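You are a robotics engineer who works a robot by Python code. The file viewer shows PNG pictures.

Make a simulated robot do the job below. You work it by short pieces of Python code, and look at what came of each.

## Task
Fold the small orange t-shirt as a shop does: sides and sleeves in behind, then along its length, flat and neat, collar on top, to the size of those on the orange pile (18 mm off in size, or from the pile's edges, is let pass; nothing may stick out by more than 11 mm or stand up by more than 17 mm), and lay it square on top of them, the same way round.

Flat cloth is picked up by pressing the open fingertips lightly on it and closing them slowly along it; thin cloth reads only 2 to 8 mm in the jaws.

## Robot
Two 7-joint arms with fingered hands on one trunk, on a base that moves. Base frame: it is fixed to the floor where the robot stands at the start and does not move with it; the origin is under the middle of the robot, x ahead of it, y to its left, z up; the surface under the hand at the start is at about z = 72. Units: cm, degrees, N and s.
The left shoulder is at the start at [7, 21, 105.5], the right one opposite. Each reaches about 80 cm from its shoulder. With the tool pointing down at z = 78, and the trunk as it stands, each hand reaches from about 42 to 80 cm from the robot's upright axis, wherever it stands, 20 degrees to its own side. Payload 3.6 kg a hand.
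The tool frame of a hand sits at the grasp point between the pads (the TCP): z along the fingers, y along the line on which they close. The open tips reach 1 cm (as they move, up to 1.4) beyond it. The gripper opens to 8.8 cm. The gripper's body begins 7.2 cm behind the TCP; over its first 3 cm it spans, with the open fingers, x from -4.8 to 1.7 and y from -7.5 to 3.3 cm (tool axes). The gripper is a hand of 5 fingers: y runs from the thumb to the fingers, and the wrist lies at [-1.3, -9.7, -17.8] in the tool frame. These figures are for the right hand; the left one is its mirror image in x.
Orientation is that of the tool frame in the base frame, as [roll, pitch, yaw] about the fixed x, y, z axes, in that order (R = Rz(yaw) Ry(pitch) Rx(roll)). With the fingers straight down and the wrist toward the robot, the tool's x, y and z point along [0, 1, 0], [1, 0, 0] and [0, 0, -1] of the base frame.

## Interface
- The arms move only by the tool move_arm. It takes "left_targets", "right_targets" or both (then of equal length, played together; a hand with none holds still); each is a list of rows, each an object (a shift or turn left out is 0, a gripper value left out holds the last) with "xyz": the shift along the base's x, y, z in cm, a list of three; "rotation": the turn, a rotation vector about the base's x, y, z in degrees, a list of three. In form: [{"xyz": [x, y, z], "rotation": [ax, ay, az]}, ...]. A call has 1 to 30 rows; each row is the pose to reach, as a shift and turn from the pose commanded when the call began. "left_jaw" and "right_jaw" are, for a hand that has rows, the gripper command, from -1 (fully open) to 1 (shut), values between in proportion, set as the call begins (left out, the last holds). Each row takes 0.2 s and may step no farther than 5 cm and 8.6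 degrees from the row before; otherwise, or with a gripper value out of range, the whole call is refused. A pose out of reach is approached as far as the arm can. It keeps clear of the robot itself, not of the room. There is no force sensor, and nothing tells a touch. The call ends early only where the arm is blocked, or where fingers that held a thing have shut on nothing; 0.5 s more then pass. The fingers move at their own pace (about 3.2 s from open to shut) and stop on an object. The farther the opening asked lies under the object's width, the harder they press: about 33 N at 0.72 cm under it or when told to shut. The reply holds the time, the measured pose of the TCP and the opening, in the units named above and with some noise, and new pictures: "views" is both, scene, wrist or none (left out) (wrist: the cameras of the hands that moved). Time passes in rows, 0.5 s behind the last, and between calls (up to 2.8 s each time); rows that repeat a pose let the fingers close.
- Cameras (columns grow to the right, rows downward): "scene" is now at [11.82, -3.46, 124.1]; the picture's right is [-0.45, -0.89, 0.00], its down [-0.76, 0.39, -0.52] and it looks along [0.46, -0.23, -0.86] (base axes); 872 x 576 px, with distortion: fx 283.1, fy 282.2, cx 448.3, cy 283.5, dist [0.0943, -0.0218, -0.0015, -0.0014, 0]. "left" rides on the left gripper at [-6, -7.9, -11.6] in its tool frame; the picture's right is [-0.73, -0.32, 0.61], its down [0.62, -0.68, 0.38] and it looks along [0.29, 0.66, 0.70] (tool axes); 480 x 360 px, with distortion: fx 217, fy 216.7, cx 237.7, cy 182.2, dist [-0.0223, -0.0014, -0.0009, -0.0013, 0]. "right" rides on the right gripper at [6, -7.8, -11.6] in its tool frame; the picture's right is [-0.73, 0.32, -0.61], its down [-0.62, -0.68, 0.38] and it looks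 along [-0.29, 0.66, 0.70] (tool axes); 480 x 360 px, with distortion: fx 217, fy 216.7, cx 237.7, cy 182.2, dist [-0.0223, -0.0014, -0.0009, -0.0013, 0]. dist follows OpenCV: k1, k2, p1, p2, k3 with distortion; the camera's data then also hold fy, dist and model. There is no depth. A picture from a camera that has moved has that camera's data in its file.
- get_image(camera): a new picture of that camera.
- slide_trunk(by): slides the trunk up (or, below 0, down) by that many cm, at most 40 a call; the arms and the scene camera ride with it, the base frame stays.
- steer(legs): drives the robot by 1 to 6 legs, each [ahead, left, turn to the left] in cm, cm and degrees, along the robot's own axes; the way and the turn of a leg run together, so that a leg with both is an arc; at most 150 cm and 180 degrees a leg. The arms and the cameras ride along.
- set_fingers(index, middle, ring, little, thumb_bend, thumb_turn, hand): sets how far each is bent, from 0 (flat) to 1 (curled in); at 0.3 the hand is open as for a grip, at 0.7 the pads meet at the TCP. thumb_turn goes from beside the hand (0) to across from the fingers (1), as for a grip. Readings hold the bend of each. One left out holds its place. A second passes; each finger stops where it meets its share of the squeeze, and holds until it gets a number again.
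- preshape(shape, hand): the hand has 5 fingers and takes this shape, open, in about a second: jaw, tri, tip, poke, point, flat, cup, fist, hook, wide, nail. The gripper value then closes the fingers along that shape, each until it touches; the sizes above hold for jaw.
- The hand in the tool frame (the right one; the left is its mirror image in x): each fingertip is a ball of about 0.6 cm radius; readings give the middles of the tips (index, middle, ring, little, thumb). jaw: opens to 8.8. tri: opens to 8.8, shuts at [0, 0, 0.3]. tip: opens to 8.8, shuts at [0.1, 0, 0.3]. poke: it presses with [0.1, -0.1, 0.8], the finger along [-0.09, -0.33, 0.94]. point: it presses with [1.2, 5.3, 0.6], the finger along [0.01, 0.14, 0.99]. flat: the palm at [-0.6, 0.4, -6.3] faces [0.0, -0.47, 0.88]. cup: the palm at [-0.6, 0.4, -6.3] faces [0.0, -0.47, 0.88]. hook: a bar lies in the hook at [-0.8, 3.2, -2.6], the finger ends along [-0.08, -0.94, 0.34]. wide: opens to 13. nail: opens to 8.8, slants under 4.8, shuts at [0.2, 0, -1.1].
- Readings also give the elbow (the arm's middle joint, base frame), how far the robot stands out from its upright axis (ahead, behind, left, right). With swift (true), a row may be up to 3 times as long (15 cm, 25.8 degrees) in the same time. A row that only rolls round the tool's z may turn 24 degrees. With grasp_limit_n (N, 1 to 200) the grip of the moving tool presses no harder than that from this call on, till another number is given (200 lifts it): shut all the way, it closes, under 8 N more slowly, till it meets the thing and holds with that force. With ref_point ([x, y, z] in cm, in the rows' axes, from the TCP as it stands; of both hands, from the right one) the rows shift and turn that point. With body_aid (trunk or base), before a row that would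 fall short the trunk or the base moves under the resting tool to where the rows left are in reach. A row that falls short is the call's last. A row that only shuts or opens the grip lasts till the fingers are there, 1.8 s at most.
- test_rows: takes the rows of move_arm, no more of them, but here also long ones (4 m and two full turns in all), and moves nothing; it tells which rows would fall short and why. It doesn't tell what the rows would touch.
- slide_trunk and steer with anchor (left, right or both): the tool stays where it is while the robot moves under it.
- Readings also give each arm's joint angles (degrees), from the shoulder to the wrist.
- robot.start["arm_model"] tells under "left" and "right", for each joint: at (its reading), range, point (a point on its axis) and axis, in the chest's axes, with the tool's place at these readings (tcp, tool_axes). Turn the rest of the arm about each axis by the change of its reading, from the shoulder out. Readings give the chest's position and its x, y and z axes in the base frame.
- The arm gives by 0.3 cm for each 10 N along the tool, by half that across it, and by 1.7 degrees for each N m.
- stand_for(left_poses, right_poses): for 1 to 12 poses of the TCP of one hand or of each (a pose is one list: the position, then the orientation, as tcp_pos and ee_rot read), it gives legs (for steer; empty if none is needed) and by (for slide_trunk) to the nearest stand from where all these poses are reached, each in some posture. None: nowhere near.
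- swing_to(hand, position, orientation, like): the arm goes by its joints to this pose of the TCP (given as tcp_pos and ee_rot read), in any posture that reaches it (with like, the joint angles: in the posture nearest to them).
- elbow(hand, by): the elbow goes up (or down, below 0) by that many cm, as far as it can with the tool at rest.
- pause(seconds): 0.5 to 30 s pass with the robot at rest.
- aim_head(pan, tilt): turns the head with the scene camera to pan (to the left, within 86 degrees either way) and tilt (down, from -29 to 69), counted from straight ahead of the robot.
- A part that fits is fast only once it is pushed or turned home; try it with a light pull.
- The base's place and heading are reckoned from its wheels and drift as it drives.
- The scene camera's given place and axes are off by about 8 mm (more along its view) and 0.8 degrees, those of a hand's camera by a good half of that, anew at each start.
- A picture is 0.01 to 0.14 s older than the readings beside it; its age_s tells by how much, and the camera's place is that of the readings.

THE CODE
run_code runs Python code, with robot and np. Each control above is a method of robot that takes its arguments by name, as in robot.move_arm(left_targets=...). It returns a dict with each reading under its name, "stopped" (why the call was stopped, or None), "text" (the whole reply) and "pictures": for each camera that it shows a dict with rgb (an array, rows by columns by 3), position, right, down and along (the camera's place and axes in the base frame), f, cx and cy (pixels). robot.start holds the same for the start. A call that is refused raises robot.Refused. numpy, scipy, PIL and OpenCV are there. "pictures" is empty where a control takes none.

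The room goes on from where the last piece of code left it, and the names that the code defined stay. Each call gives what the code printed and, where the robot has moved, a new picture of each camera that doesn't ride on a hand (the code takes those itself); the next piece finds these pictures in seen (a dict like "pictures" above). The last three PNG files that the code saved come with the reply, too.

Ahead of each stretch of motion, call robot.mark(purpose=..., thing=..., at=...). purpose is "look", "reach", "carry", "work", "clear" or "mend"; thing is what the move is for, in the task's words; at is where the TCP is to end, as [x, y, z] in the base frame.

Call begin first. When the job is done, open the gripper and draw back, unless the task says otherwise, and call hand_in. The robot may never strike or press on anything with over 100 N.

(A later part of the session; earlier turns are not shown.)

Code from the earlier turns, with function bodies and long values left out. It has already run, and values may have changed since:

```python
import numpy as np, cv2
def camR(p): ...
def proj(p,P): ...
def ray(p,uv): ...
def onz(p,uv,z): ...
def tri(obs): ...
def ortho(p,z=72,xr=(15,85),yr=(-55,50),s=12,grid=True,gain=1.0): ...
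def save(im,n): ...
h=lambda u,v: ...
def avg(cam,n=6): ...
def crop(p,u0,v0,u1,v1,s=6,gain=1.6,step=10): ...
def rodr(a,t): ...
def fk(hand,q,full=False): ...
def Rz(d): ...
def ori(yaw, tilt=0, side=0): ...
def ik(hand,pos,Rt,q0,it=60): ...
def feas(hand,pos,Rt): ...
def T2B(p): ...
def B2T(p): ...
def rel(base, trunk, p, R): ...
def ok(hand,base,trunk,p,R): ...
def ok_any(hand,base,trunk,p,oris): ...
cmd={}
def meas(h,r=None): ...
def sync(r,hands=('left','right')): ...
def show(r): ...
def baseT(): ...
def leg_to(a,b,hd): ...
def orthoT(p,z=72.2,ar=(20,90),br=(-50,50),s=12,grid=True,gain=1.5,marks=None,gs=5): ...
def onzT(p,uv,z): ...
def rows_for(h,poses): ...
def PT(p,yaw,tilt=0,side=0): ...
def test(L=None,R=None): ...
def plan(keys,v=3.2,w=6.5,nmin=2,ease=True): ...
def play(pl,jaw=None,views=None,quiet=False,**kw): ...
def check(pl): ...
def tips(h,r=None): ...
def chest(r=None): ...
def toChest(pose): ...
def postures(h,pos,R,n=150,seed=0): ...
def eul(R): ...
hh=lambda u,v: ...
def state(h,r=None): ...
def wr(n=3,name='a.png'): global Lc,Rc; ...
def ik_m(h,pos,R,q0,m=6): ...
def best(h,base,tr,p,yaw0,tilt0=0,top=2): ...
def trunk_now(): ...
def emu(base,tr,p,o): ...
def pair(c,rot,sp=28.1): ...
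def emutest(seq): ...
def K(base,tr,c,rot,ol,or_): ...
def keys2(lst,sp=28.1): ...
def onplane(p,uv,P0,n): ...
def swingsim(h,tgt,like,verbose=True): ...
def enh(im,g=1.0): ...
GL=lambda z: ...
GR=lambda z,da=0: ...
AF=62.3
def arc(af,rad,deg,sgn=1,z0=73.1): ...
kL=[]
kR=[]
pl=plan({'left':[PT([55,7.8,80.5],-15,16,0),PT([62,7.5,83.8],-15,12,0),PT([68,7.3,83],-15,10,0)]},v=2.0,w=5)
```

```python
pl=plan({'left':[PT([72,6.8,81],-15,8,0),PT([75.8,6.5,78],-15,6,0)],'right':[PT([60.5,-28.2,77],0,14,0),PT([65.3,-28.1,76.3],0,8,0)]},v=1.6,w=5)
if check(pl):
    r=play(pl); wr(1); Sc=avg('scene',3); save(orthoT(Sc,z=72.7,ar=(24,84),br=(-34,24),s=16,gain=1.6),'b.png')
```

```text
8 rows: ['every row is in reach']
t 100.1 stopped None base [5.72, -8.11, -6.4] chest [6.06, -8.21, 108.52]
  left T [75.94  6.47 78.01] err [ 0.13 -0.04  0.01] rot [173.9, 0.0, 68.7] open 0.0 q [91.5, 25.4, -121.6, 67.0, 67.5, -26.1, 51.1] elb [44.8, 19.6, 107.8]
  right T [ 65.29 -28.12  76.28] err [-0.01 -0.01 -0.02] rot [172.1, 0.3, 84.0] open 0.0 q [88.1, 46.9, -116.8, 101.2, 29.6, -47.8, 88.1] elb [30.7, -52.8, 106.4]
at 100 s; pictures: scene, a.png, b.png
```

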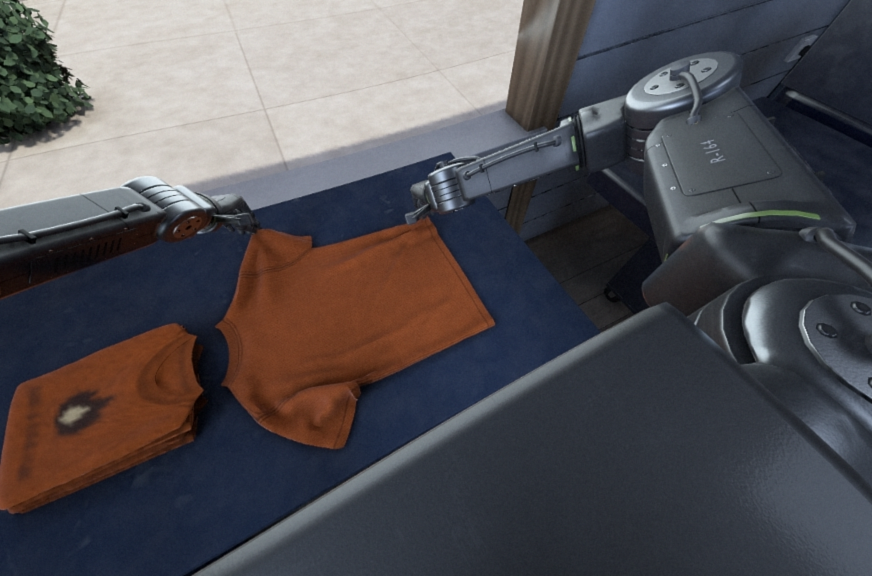

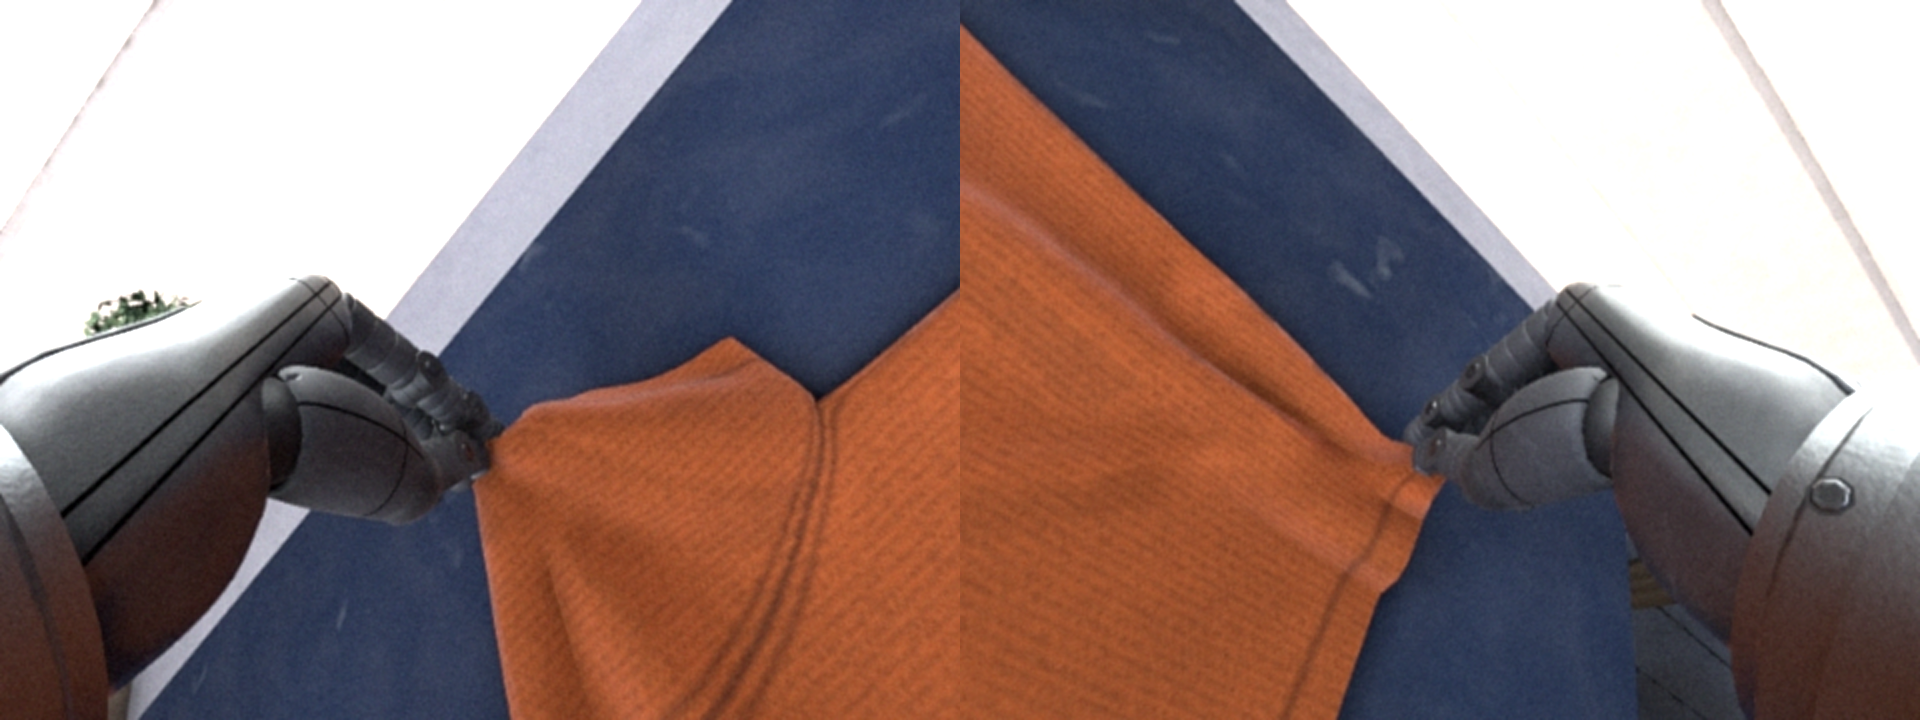

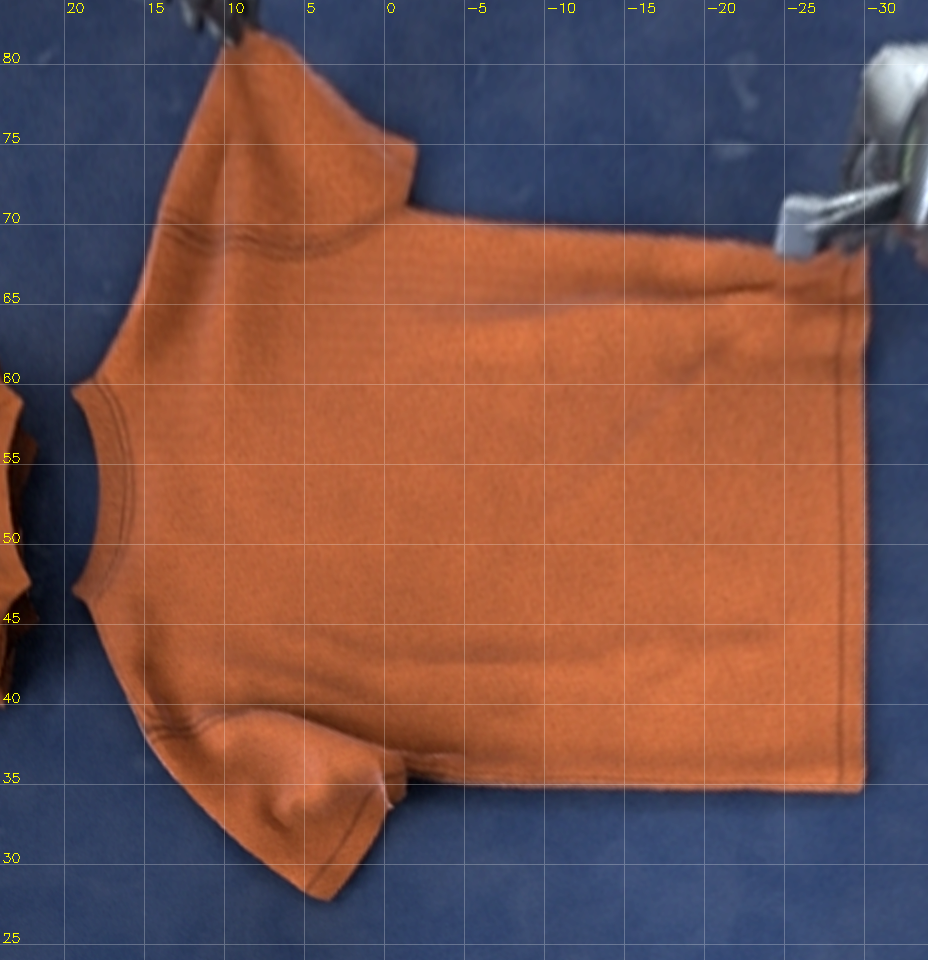

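```python
robot.mark(purpose='work',thing='fold the far side and sleeve of the small orange t-shirt in',at=T2B([50.5,7.5,75.5]).tolist())
pl=plan({'left':[PT([70,7,80.3],-15,9,0),PT([62,7.5,81],-15,13,0),PT([55.5,7.7,79],-15,17,0),PT([51.5,7.8,76.3],-15,20,0)],
         'right':[PT([64,-28.2,76.8],0,10,0),PT([61.5,-28.3,77],0,14,0),PT([59,-28.3,76.2],0,18,0),PT([57.5,-28.3,75],0,21,0)]},v=1.8,w=5)
if check(pl):
    r=play(pl); wr(2); Sc=avg('scene',3); save(orthoT(Sc,z=72.7,ar=(24,78),br=(-34,24),s=18,gain=1.6),'b.png')
```

```text
17 rows: ['every row is in reach']
t 104.1 stopped None base [5.72, -8.11, -6.4] chest [5.92, -8.16, 108.38]
  left T [51.48  7.75 76.36] err [-0.02 -0.05  0.06] rot [160.2, 0.1, 68.8] open 0.0 q [75.2, 59.1, -116.6, 131.6, -7.9, -58.7, 98.1] elb [34.7, 34.9, 102.6]
  right T [ 57.51 -28.27  74.99] err [ 0.01  0.03 -0.01] rot [159.1, 0.2, 83.8] open 0.0 q [77.2, 56.7, -116.8, 120.3, -4.2, -61.6, 106.1] elb [25.7, -55.9, 102.9]
at 104 s; pictures: scene, a.png, b.png
```

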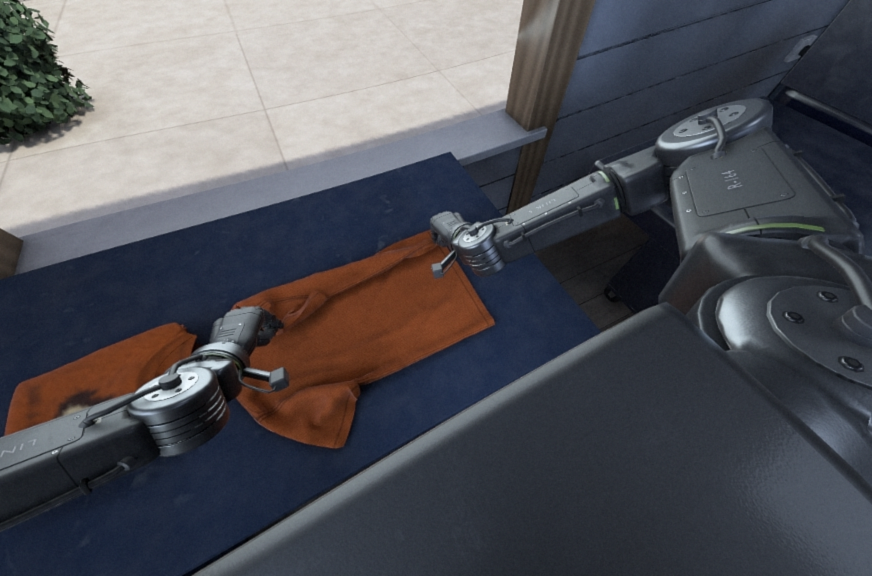

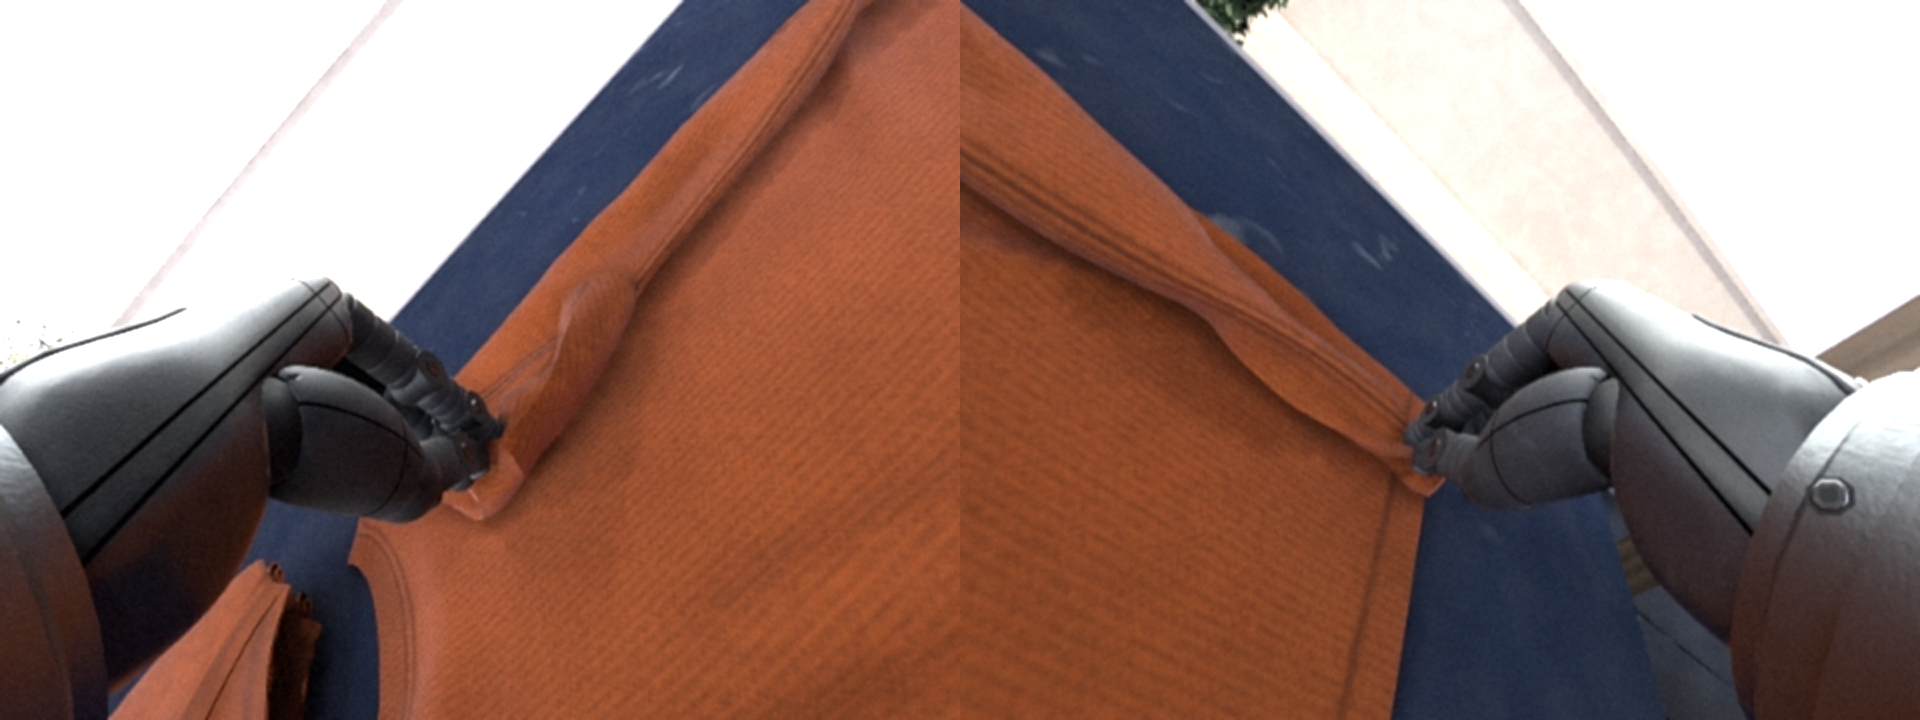

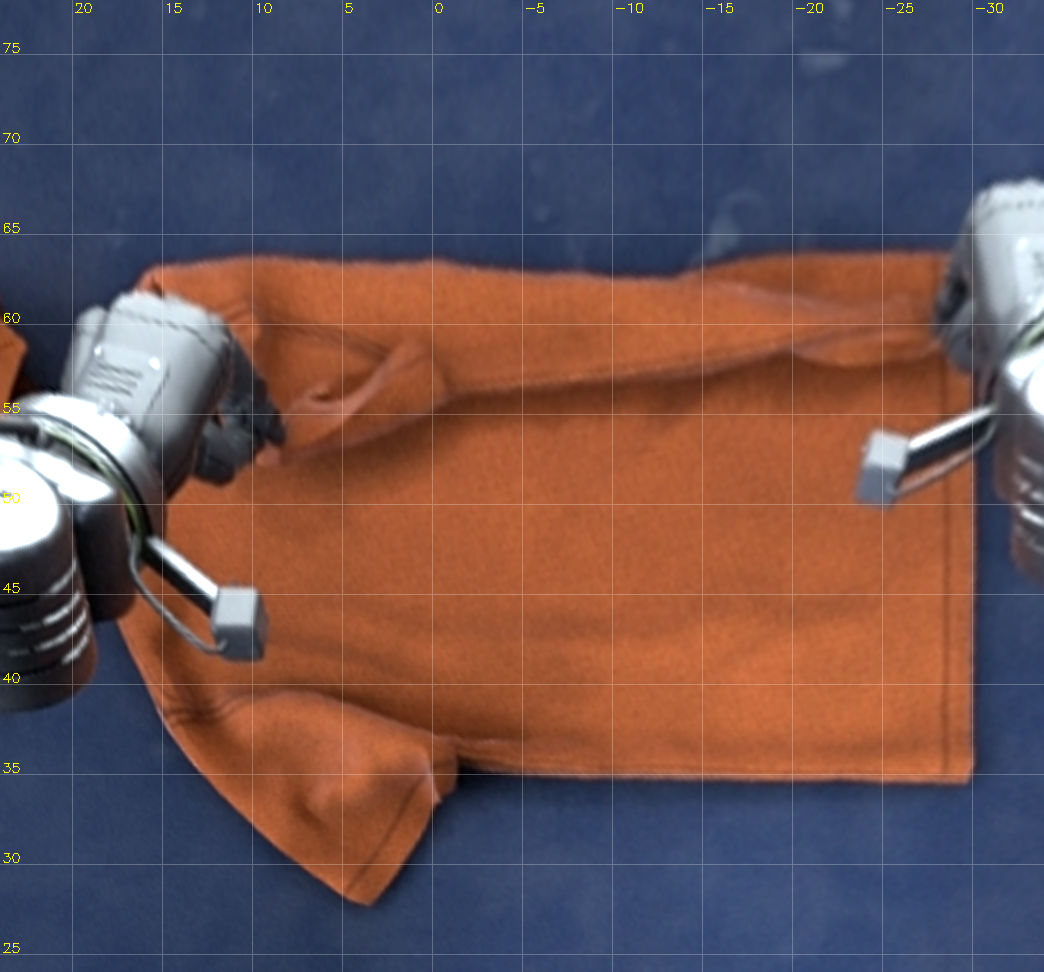

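```python
pl=plan({'left':[PT([50.6,8,75.2],-15,22,0)],'right':[PT([55.5,-28.5,74.7],0,23,0)]},v=0.7,w=5)
if check(pl):
    r=play(pl); wr(2); Sc=avg('scene',3); save(orthoT(Sc,z=72.7,ar=(24,78),br=(-34,24),s=18,gain=1.6),'b.png')
```

```text
5 rows: ['every row is in reach']
t 105.8 stopped None base [5.72, -8.11, -6.4] chest [5.91, -8.16, 108.38]
  left T [50.63  7.93 75.26] err [ 0.02 -0.07  0.06] rot [158.2, 0.0, 68.7] open 0.0 q [71.5, 59.5, -117.0, 131.5, -14.7, -59.6, 100.6] elb [34.1, 35.1, 101.5]
  right T [ 55.43 -28.51  74.69] err [-0.07 -0.   -0.01] rot [157.3, 0.2, 83.8] open 0.0 q [74.2, 58.8, -117.2, 123.7, -10.1, -64.5, 107.9] elb [24.5, -56.4, 102.2]
at 106 s; pictures: scene, a.png, b.png
```

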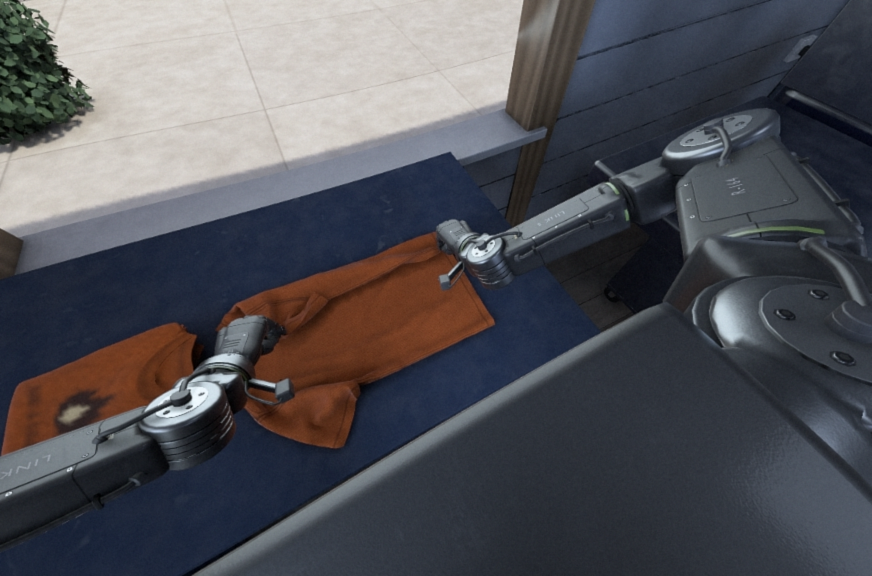

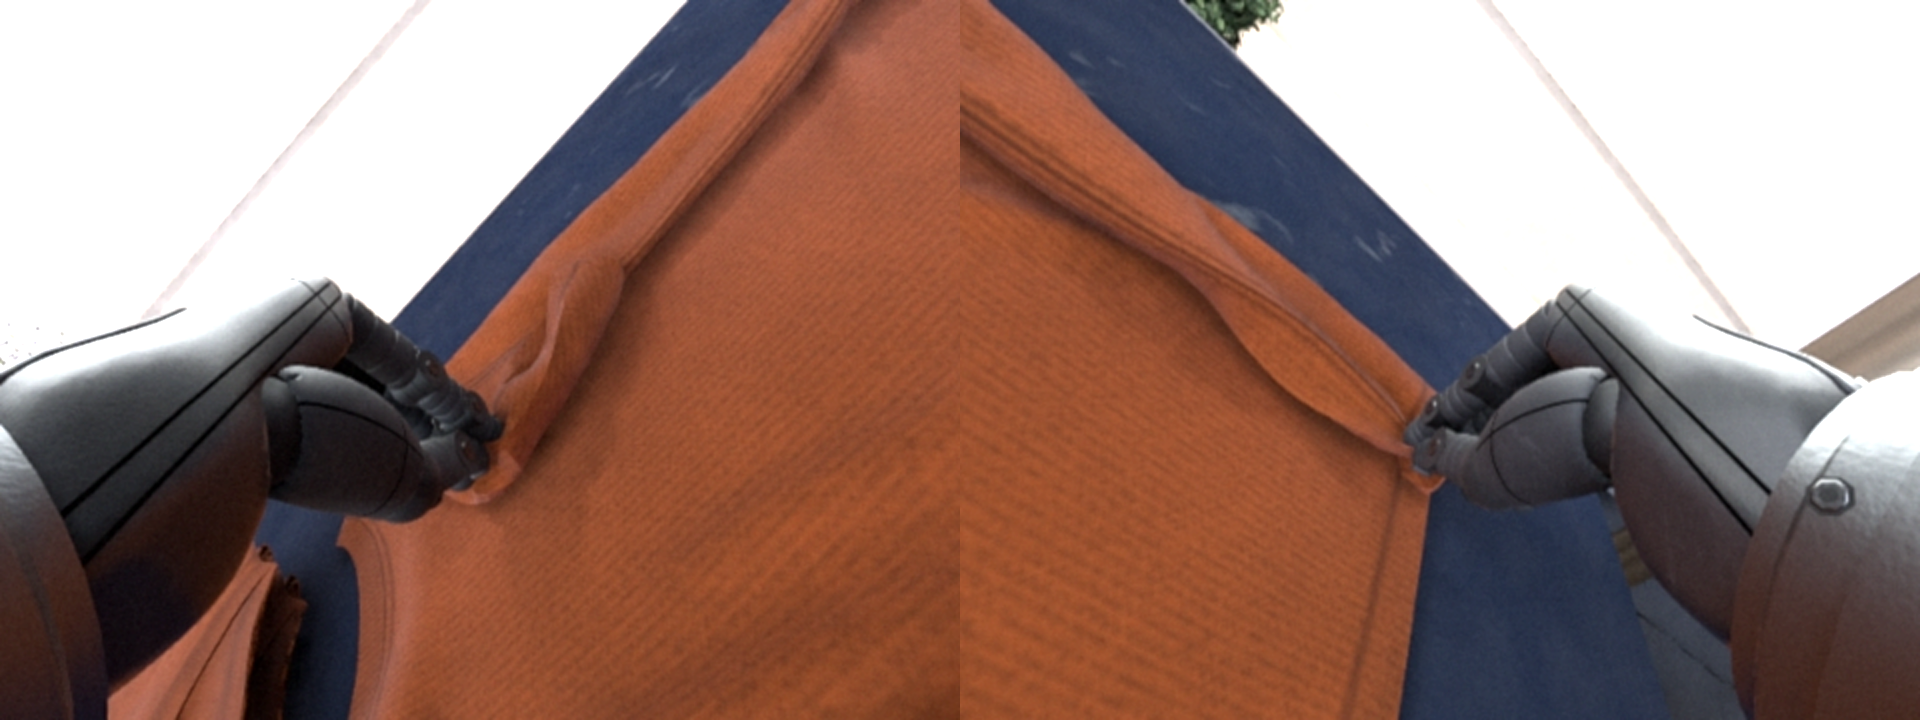

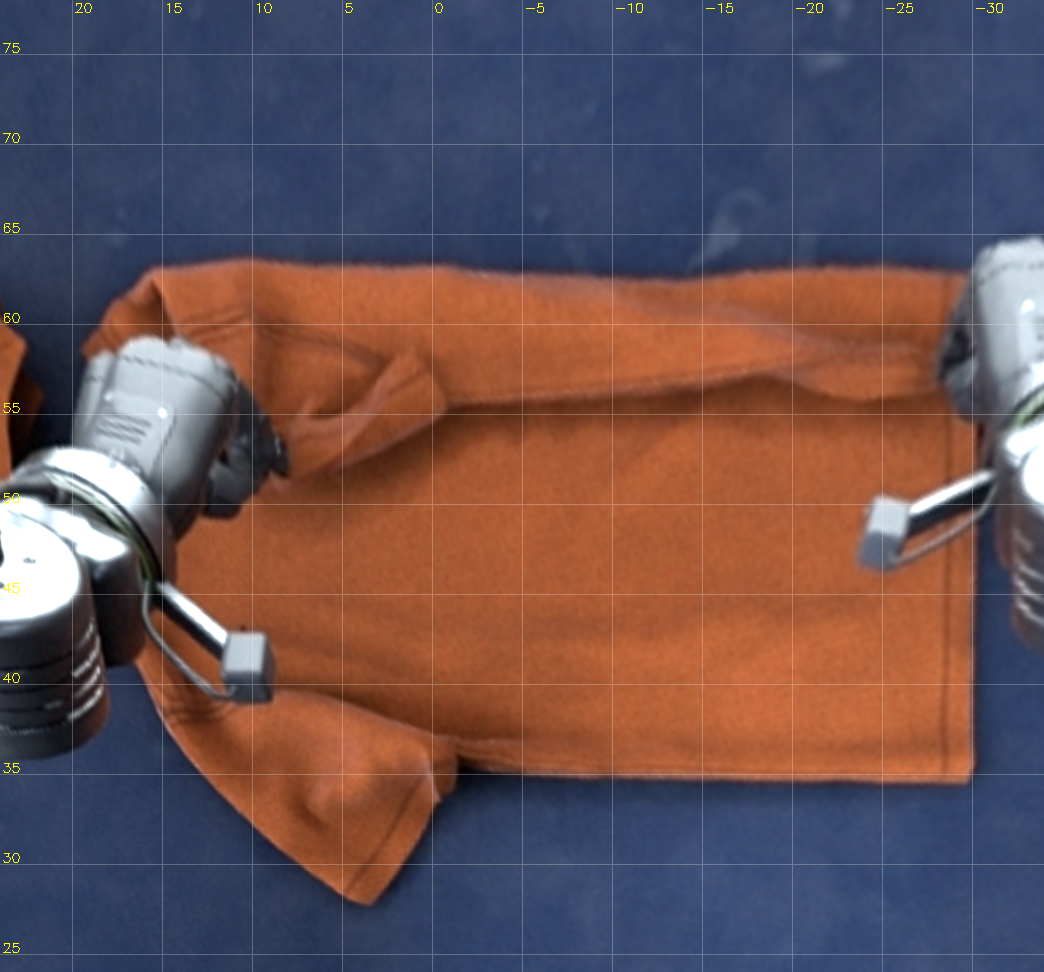

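```python
robot.mark(purpose='clear',thing='the far side of the small orange t-shirt',at=T2B([52,8,78]).tolist())
pl=plan({'left':[PT([51.5,7,78],-15,6,0)],'right':[PT([56.3,-28,77.5],0,6,0)]},v=1.0,w=4)
pl={h:[cmd[h]]*4+pl[h] for h in pl}
r=play(pl,jaw=-0.1); wr(3); Sc=avg('scene',3); save(enh(orthoT(Sc,z=72.7,ar=(24,78),br=(-34,24),s=18,gain=1.6)),'b.png')
```

```text
t 109.8 stopped None base [5.72, -8.11, -6.4] chest [5.94, -8.17, 108.35]
  left T [51.5   6.94 78.08] err [-0.01 -0.06  0.08] rot [174.0, 0.0, 68.6] open 4.82 q [87.1, 55.1, -116.8, 130.8, 21.9, -58.2, 86.6] elb [37.1, 33.3, 106.0]
  right T [ 56.28 -28.02  77.52] err [-0.02 -0.02  0.02] rot [173.9, 0.2, 83.9] open 4.84 q [88.5, 57.0, -117.1, 122.1, 25.2, -58.9, 91.4] elb [26.3, -56.1, 106.6]
at 110 s; pictures: scene, a.png, b.png
```

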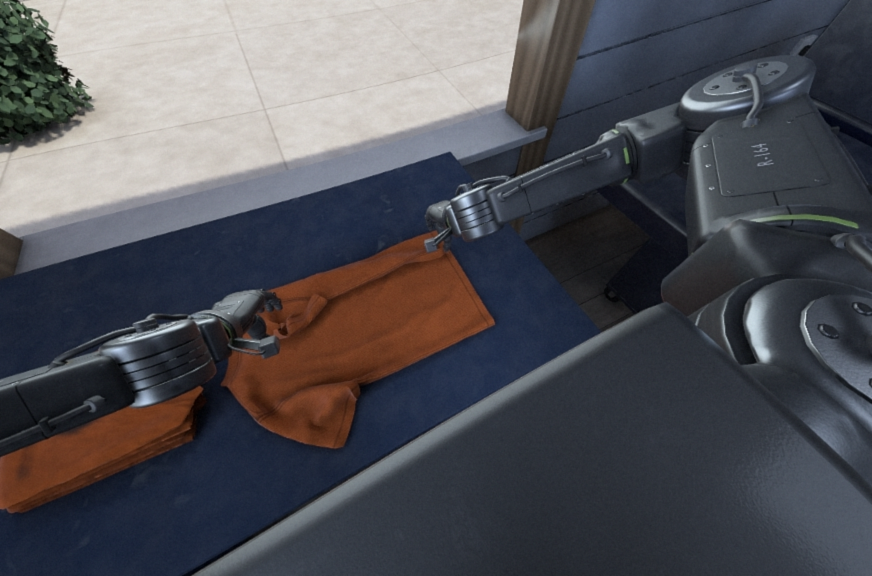

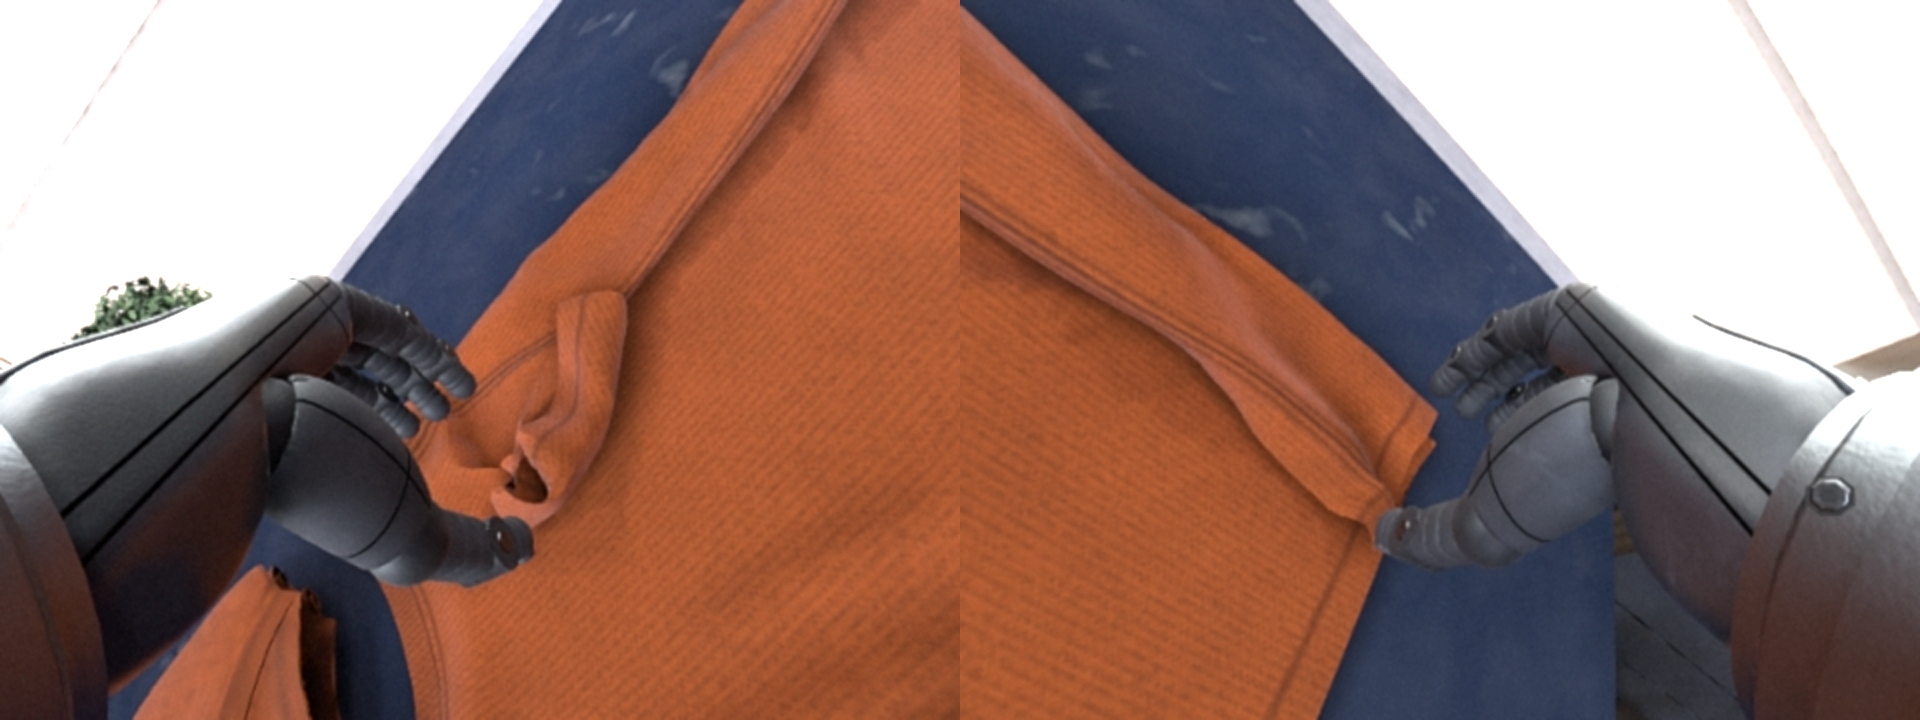

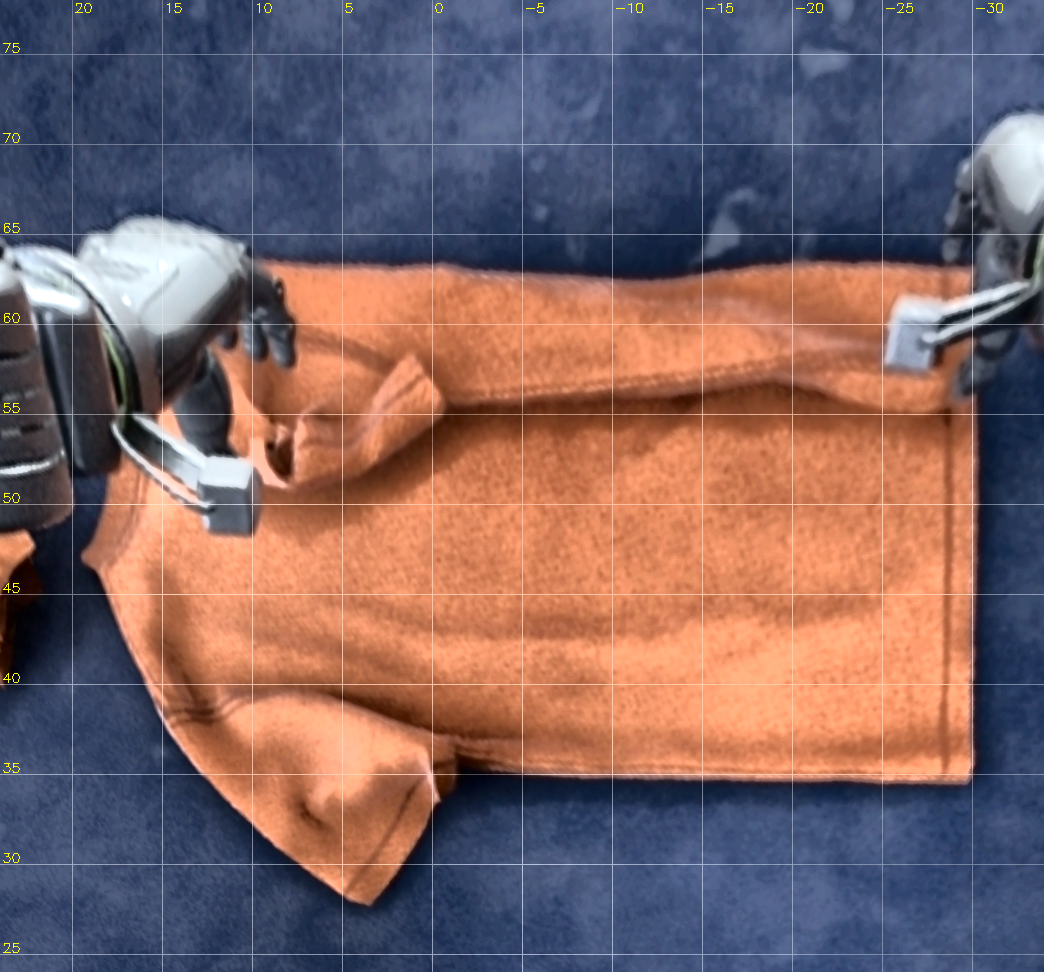

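```python
robot.mark(purpose='work',thing='smooth the far sleeve and edge of the small orange t-shirt',at=T2B([44,1.5,74]).tolist())
kL=[PT([56,6.3,78],-10,4,0),PT([58,6,74.5],-8,2,0)];kR=[PT([59,-27.5,77.2],0,4,0),PT([60,-27.3,74.6],0,2,0)]
kL2=[PT([51,3.5,74.3],-8,2,0),PT([44,1.5,74.1],-8,2,0)];kR2=[PT([56,-27.3,74.3],0,2,0),PT([51.5,-27.3,74.1],0,2,0)]
if check(plan({'left':kL+kL2,'right':kR+kR2})):
    r=play(plan({'left':kL,'right':kR},v=1.2,w=5),jaw=0.85); wr(3)
```

```text
10 rows: ['every row is in reach']
t 112.1 stopped None base [5.72, -8.11, -6.4] chest [6.0, -8.18, 108.27]
  left T [57.98  5.97 74.54] err [-0.03 -0.03  0.04] rot [177.9, 0.0, 75.3] open 0.69 q [84.6, 44.1, -114.6, 112.6, 30.5, -55.4, 86.9] elb [40.6, 28.7, 104.8]
  right T [ 60.   -27.33  74.54] err [-0.   -0.03 -0.06] rot [178.0, 0.0, 83.9] open 0.59 q [86.0, 49.9, -115.7, 109.2, 32.5, -53.1, 86.9] elb [29.4, -53.9, 105.5]
at 112 s; pictures: scene, a.png
```

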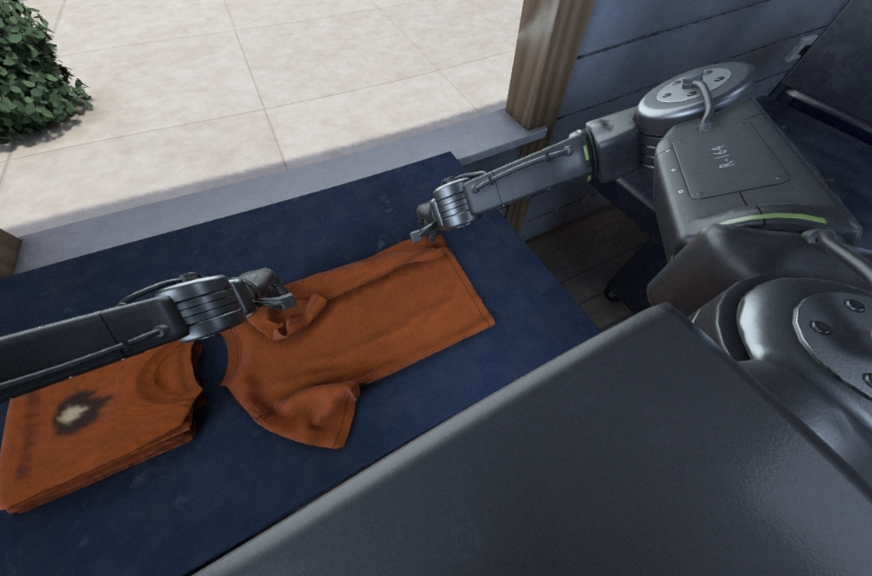

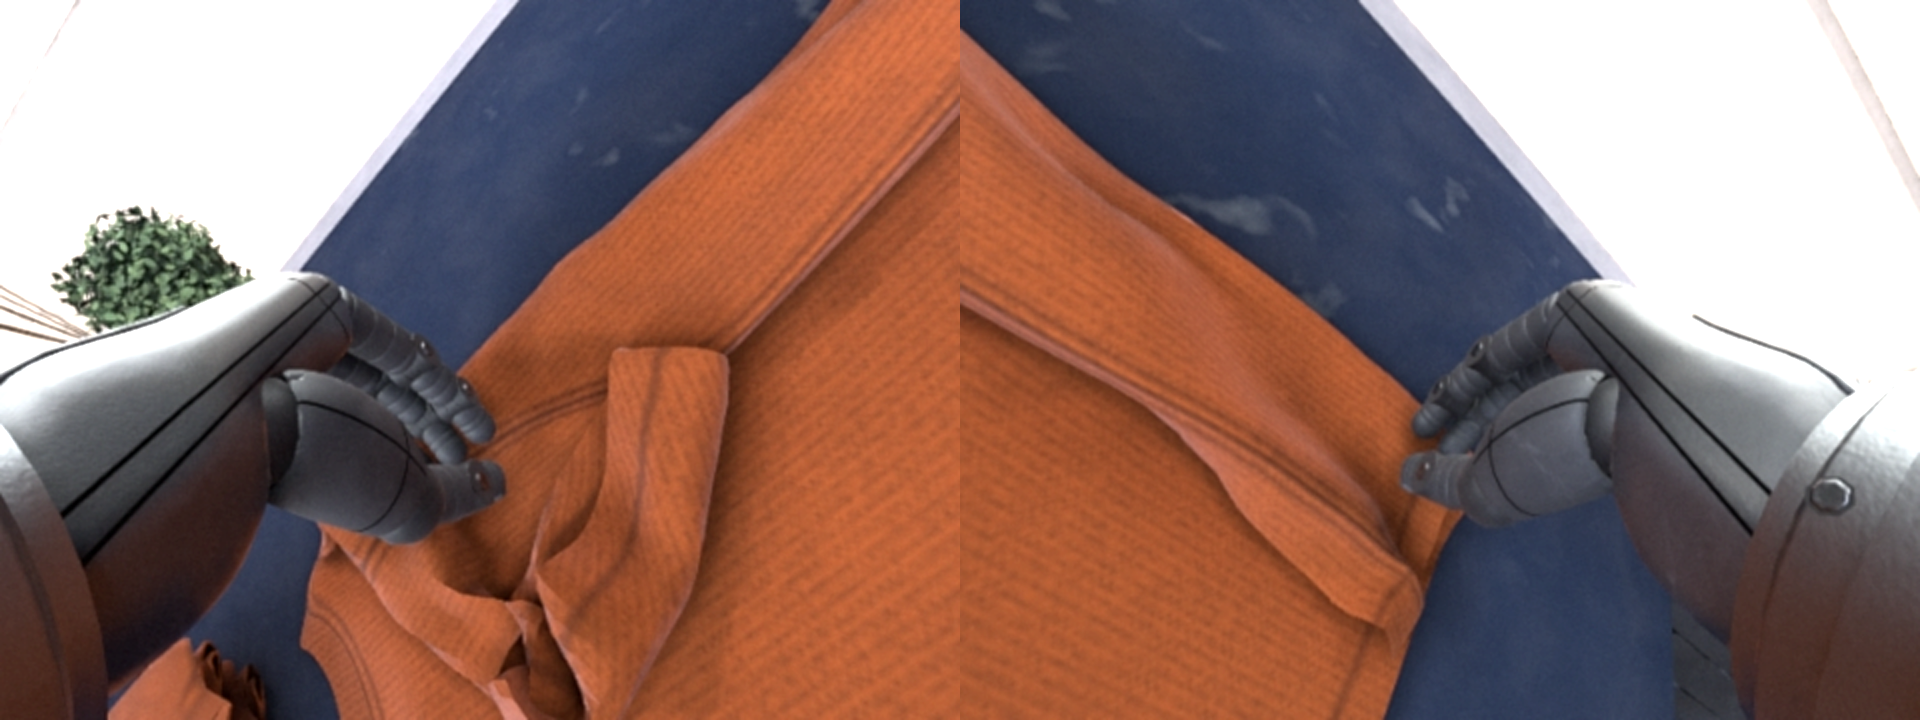

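```python
kL2=[PT([52,5.2,74.3],-8,2,0),PT([43,4,74.0],-8,0,0)];kR2=[PT([56.5,-27.3,74.35],0,2,0),PT([51,-27.3,74.1],0,2,0)]
pl=plan({'left':kL2,'right':kR2},v=1.4,w=5)
if check(pl):
    r=play(pl); wr(2); Sc=avg('scene',3); save(enh(orthoT(Sc,z=72.7,ar=(24,78),br=(-34,24),s=18,gain=1.6)),'b.png')
```

```text
13 rows: ['every row is in reach']
t 115.3 stopped None base [5.72, -8.11, -6.4] chest [5.93, -8.19, 108.44]
  left T [43.04  3.91 74.09] err [ 0.03 -0.1   0.09] rot [-180.0, -0.2, 75.4] open 0.69 q [77.5, 46.1, -118.9, 138.3, 16.4, -77.7, 101.7] elb [39.3, 29.7, 102.1]
  right T [ 50.95 -27.42  74.06] err [-0.07 -0.11 -0.04] rot [178.0, 0.0, 83.8] open 0.59 q [83.5, 57.9, -119.4, 127.4, 20.5, -62.4, 95.9] elb [25.6, -56.3, 104.9]
at 115 s; pictures: scene, a.png, b.png
```

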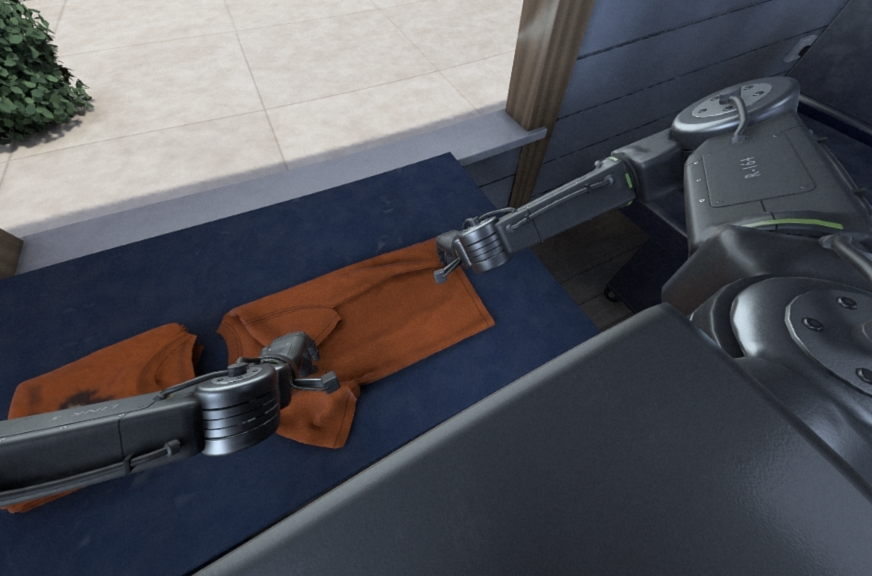

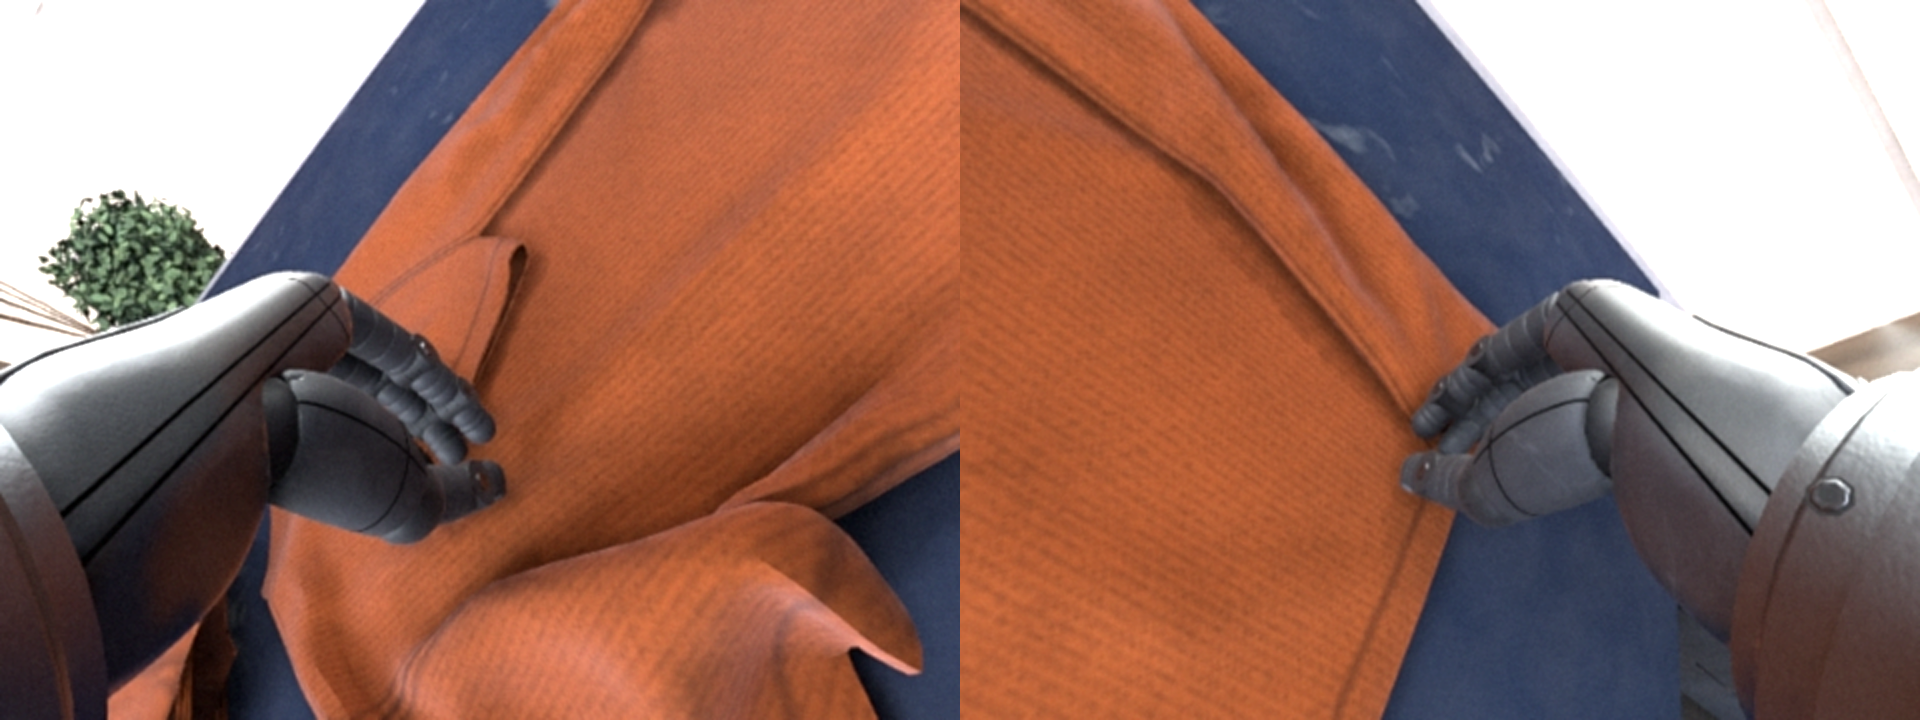

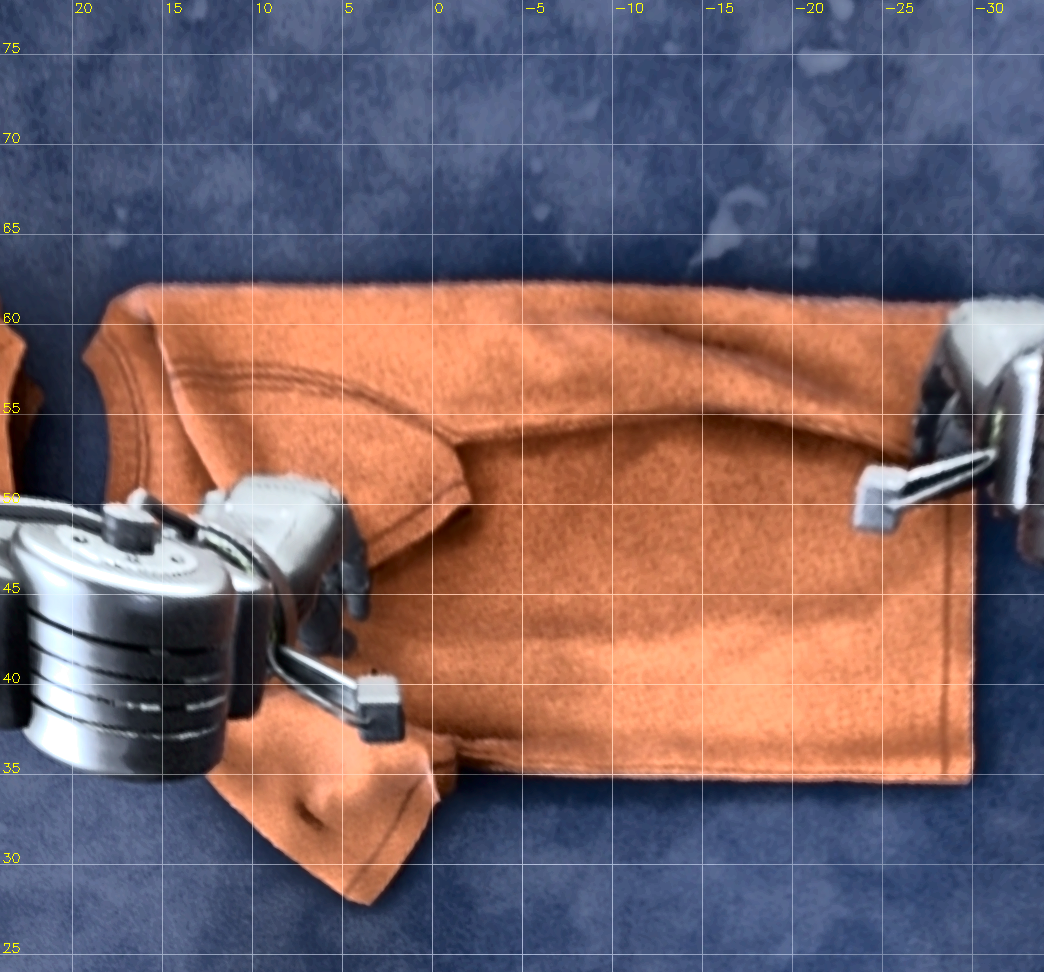

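```python
robot.mark(purpose='reach',thing='the near sleeve tip and near hem corner of the small orange t-shirt',at=T2B([30,5,73]).tolist())
r=robot.slide_trunk(by=9.0); sync(r)
r=robot.steer(legs=[leg_to(-8.5,-9,0)]); sync(r); show(r); print(baseT(),trunk_now())
wr(3); Sc=avg('scene',4); save(enh(orthoT(Sc,z=72.7,ar=(20,70),br=(-34,24),s=18,gain=1.6)),'b.png')
```

```text
t 118.9 stopped None base [-9.52, -7.84, -6.7] chest [-8.95, -8.06, 117.42]
  left T [28.21  2.33 83.02] err [0. 0. 0.] rot [180.0, -0.2, 75.2] open 0.69 q [77.6, 46.1, -119.1, 138.4, 16.3, -77.7, 101.8] elb [24.5, 29.8, 111.1]
  right T [ 36.05 -29.02  83.04] err [0. 0. 0.] rot [178.0, 0.1, 83.7] open 0.59 q [83.3, 57.9, -119.3, 127.4, 20.5, -62.5, 95.9] elb [10.5, -56.2, 113.9]
[-8.6  -8.84 -0.4 ] 12.0
at 119 s; pictures: scene, a.png, b.png
```

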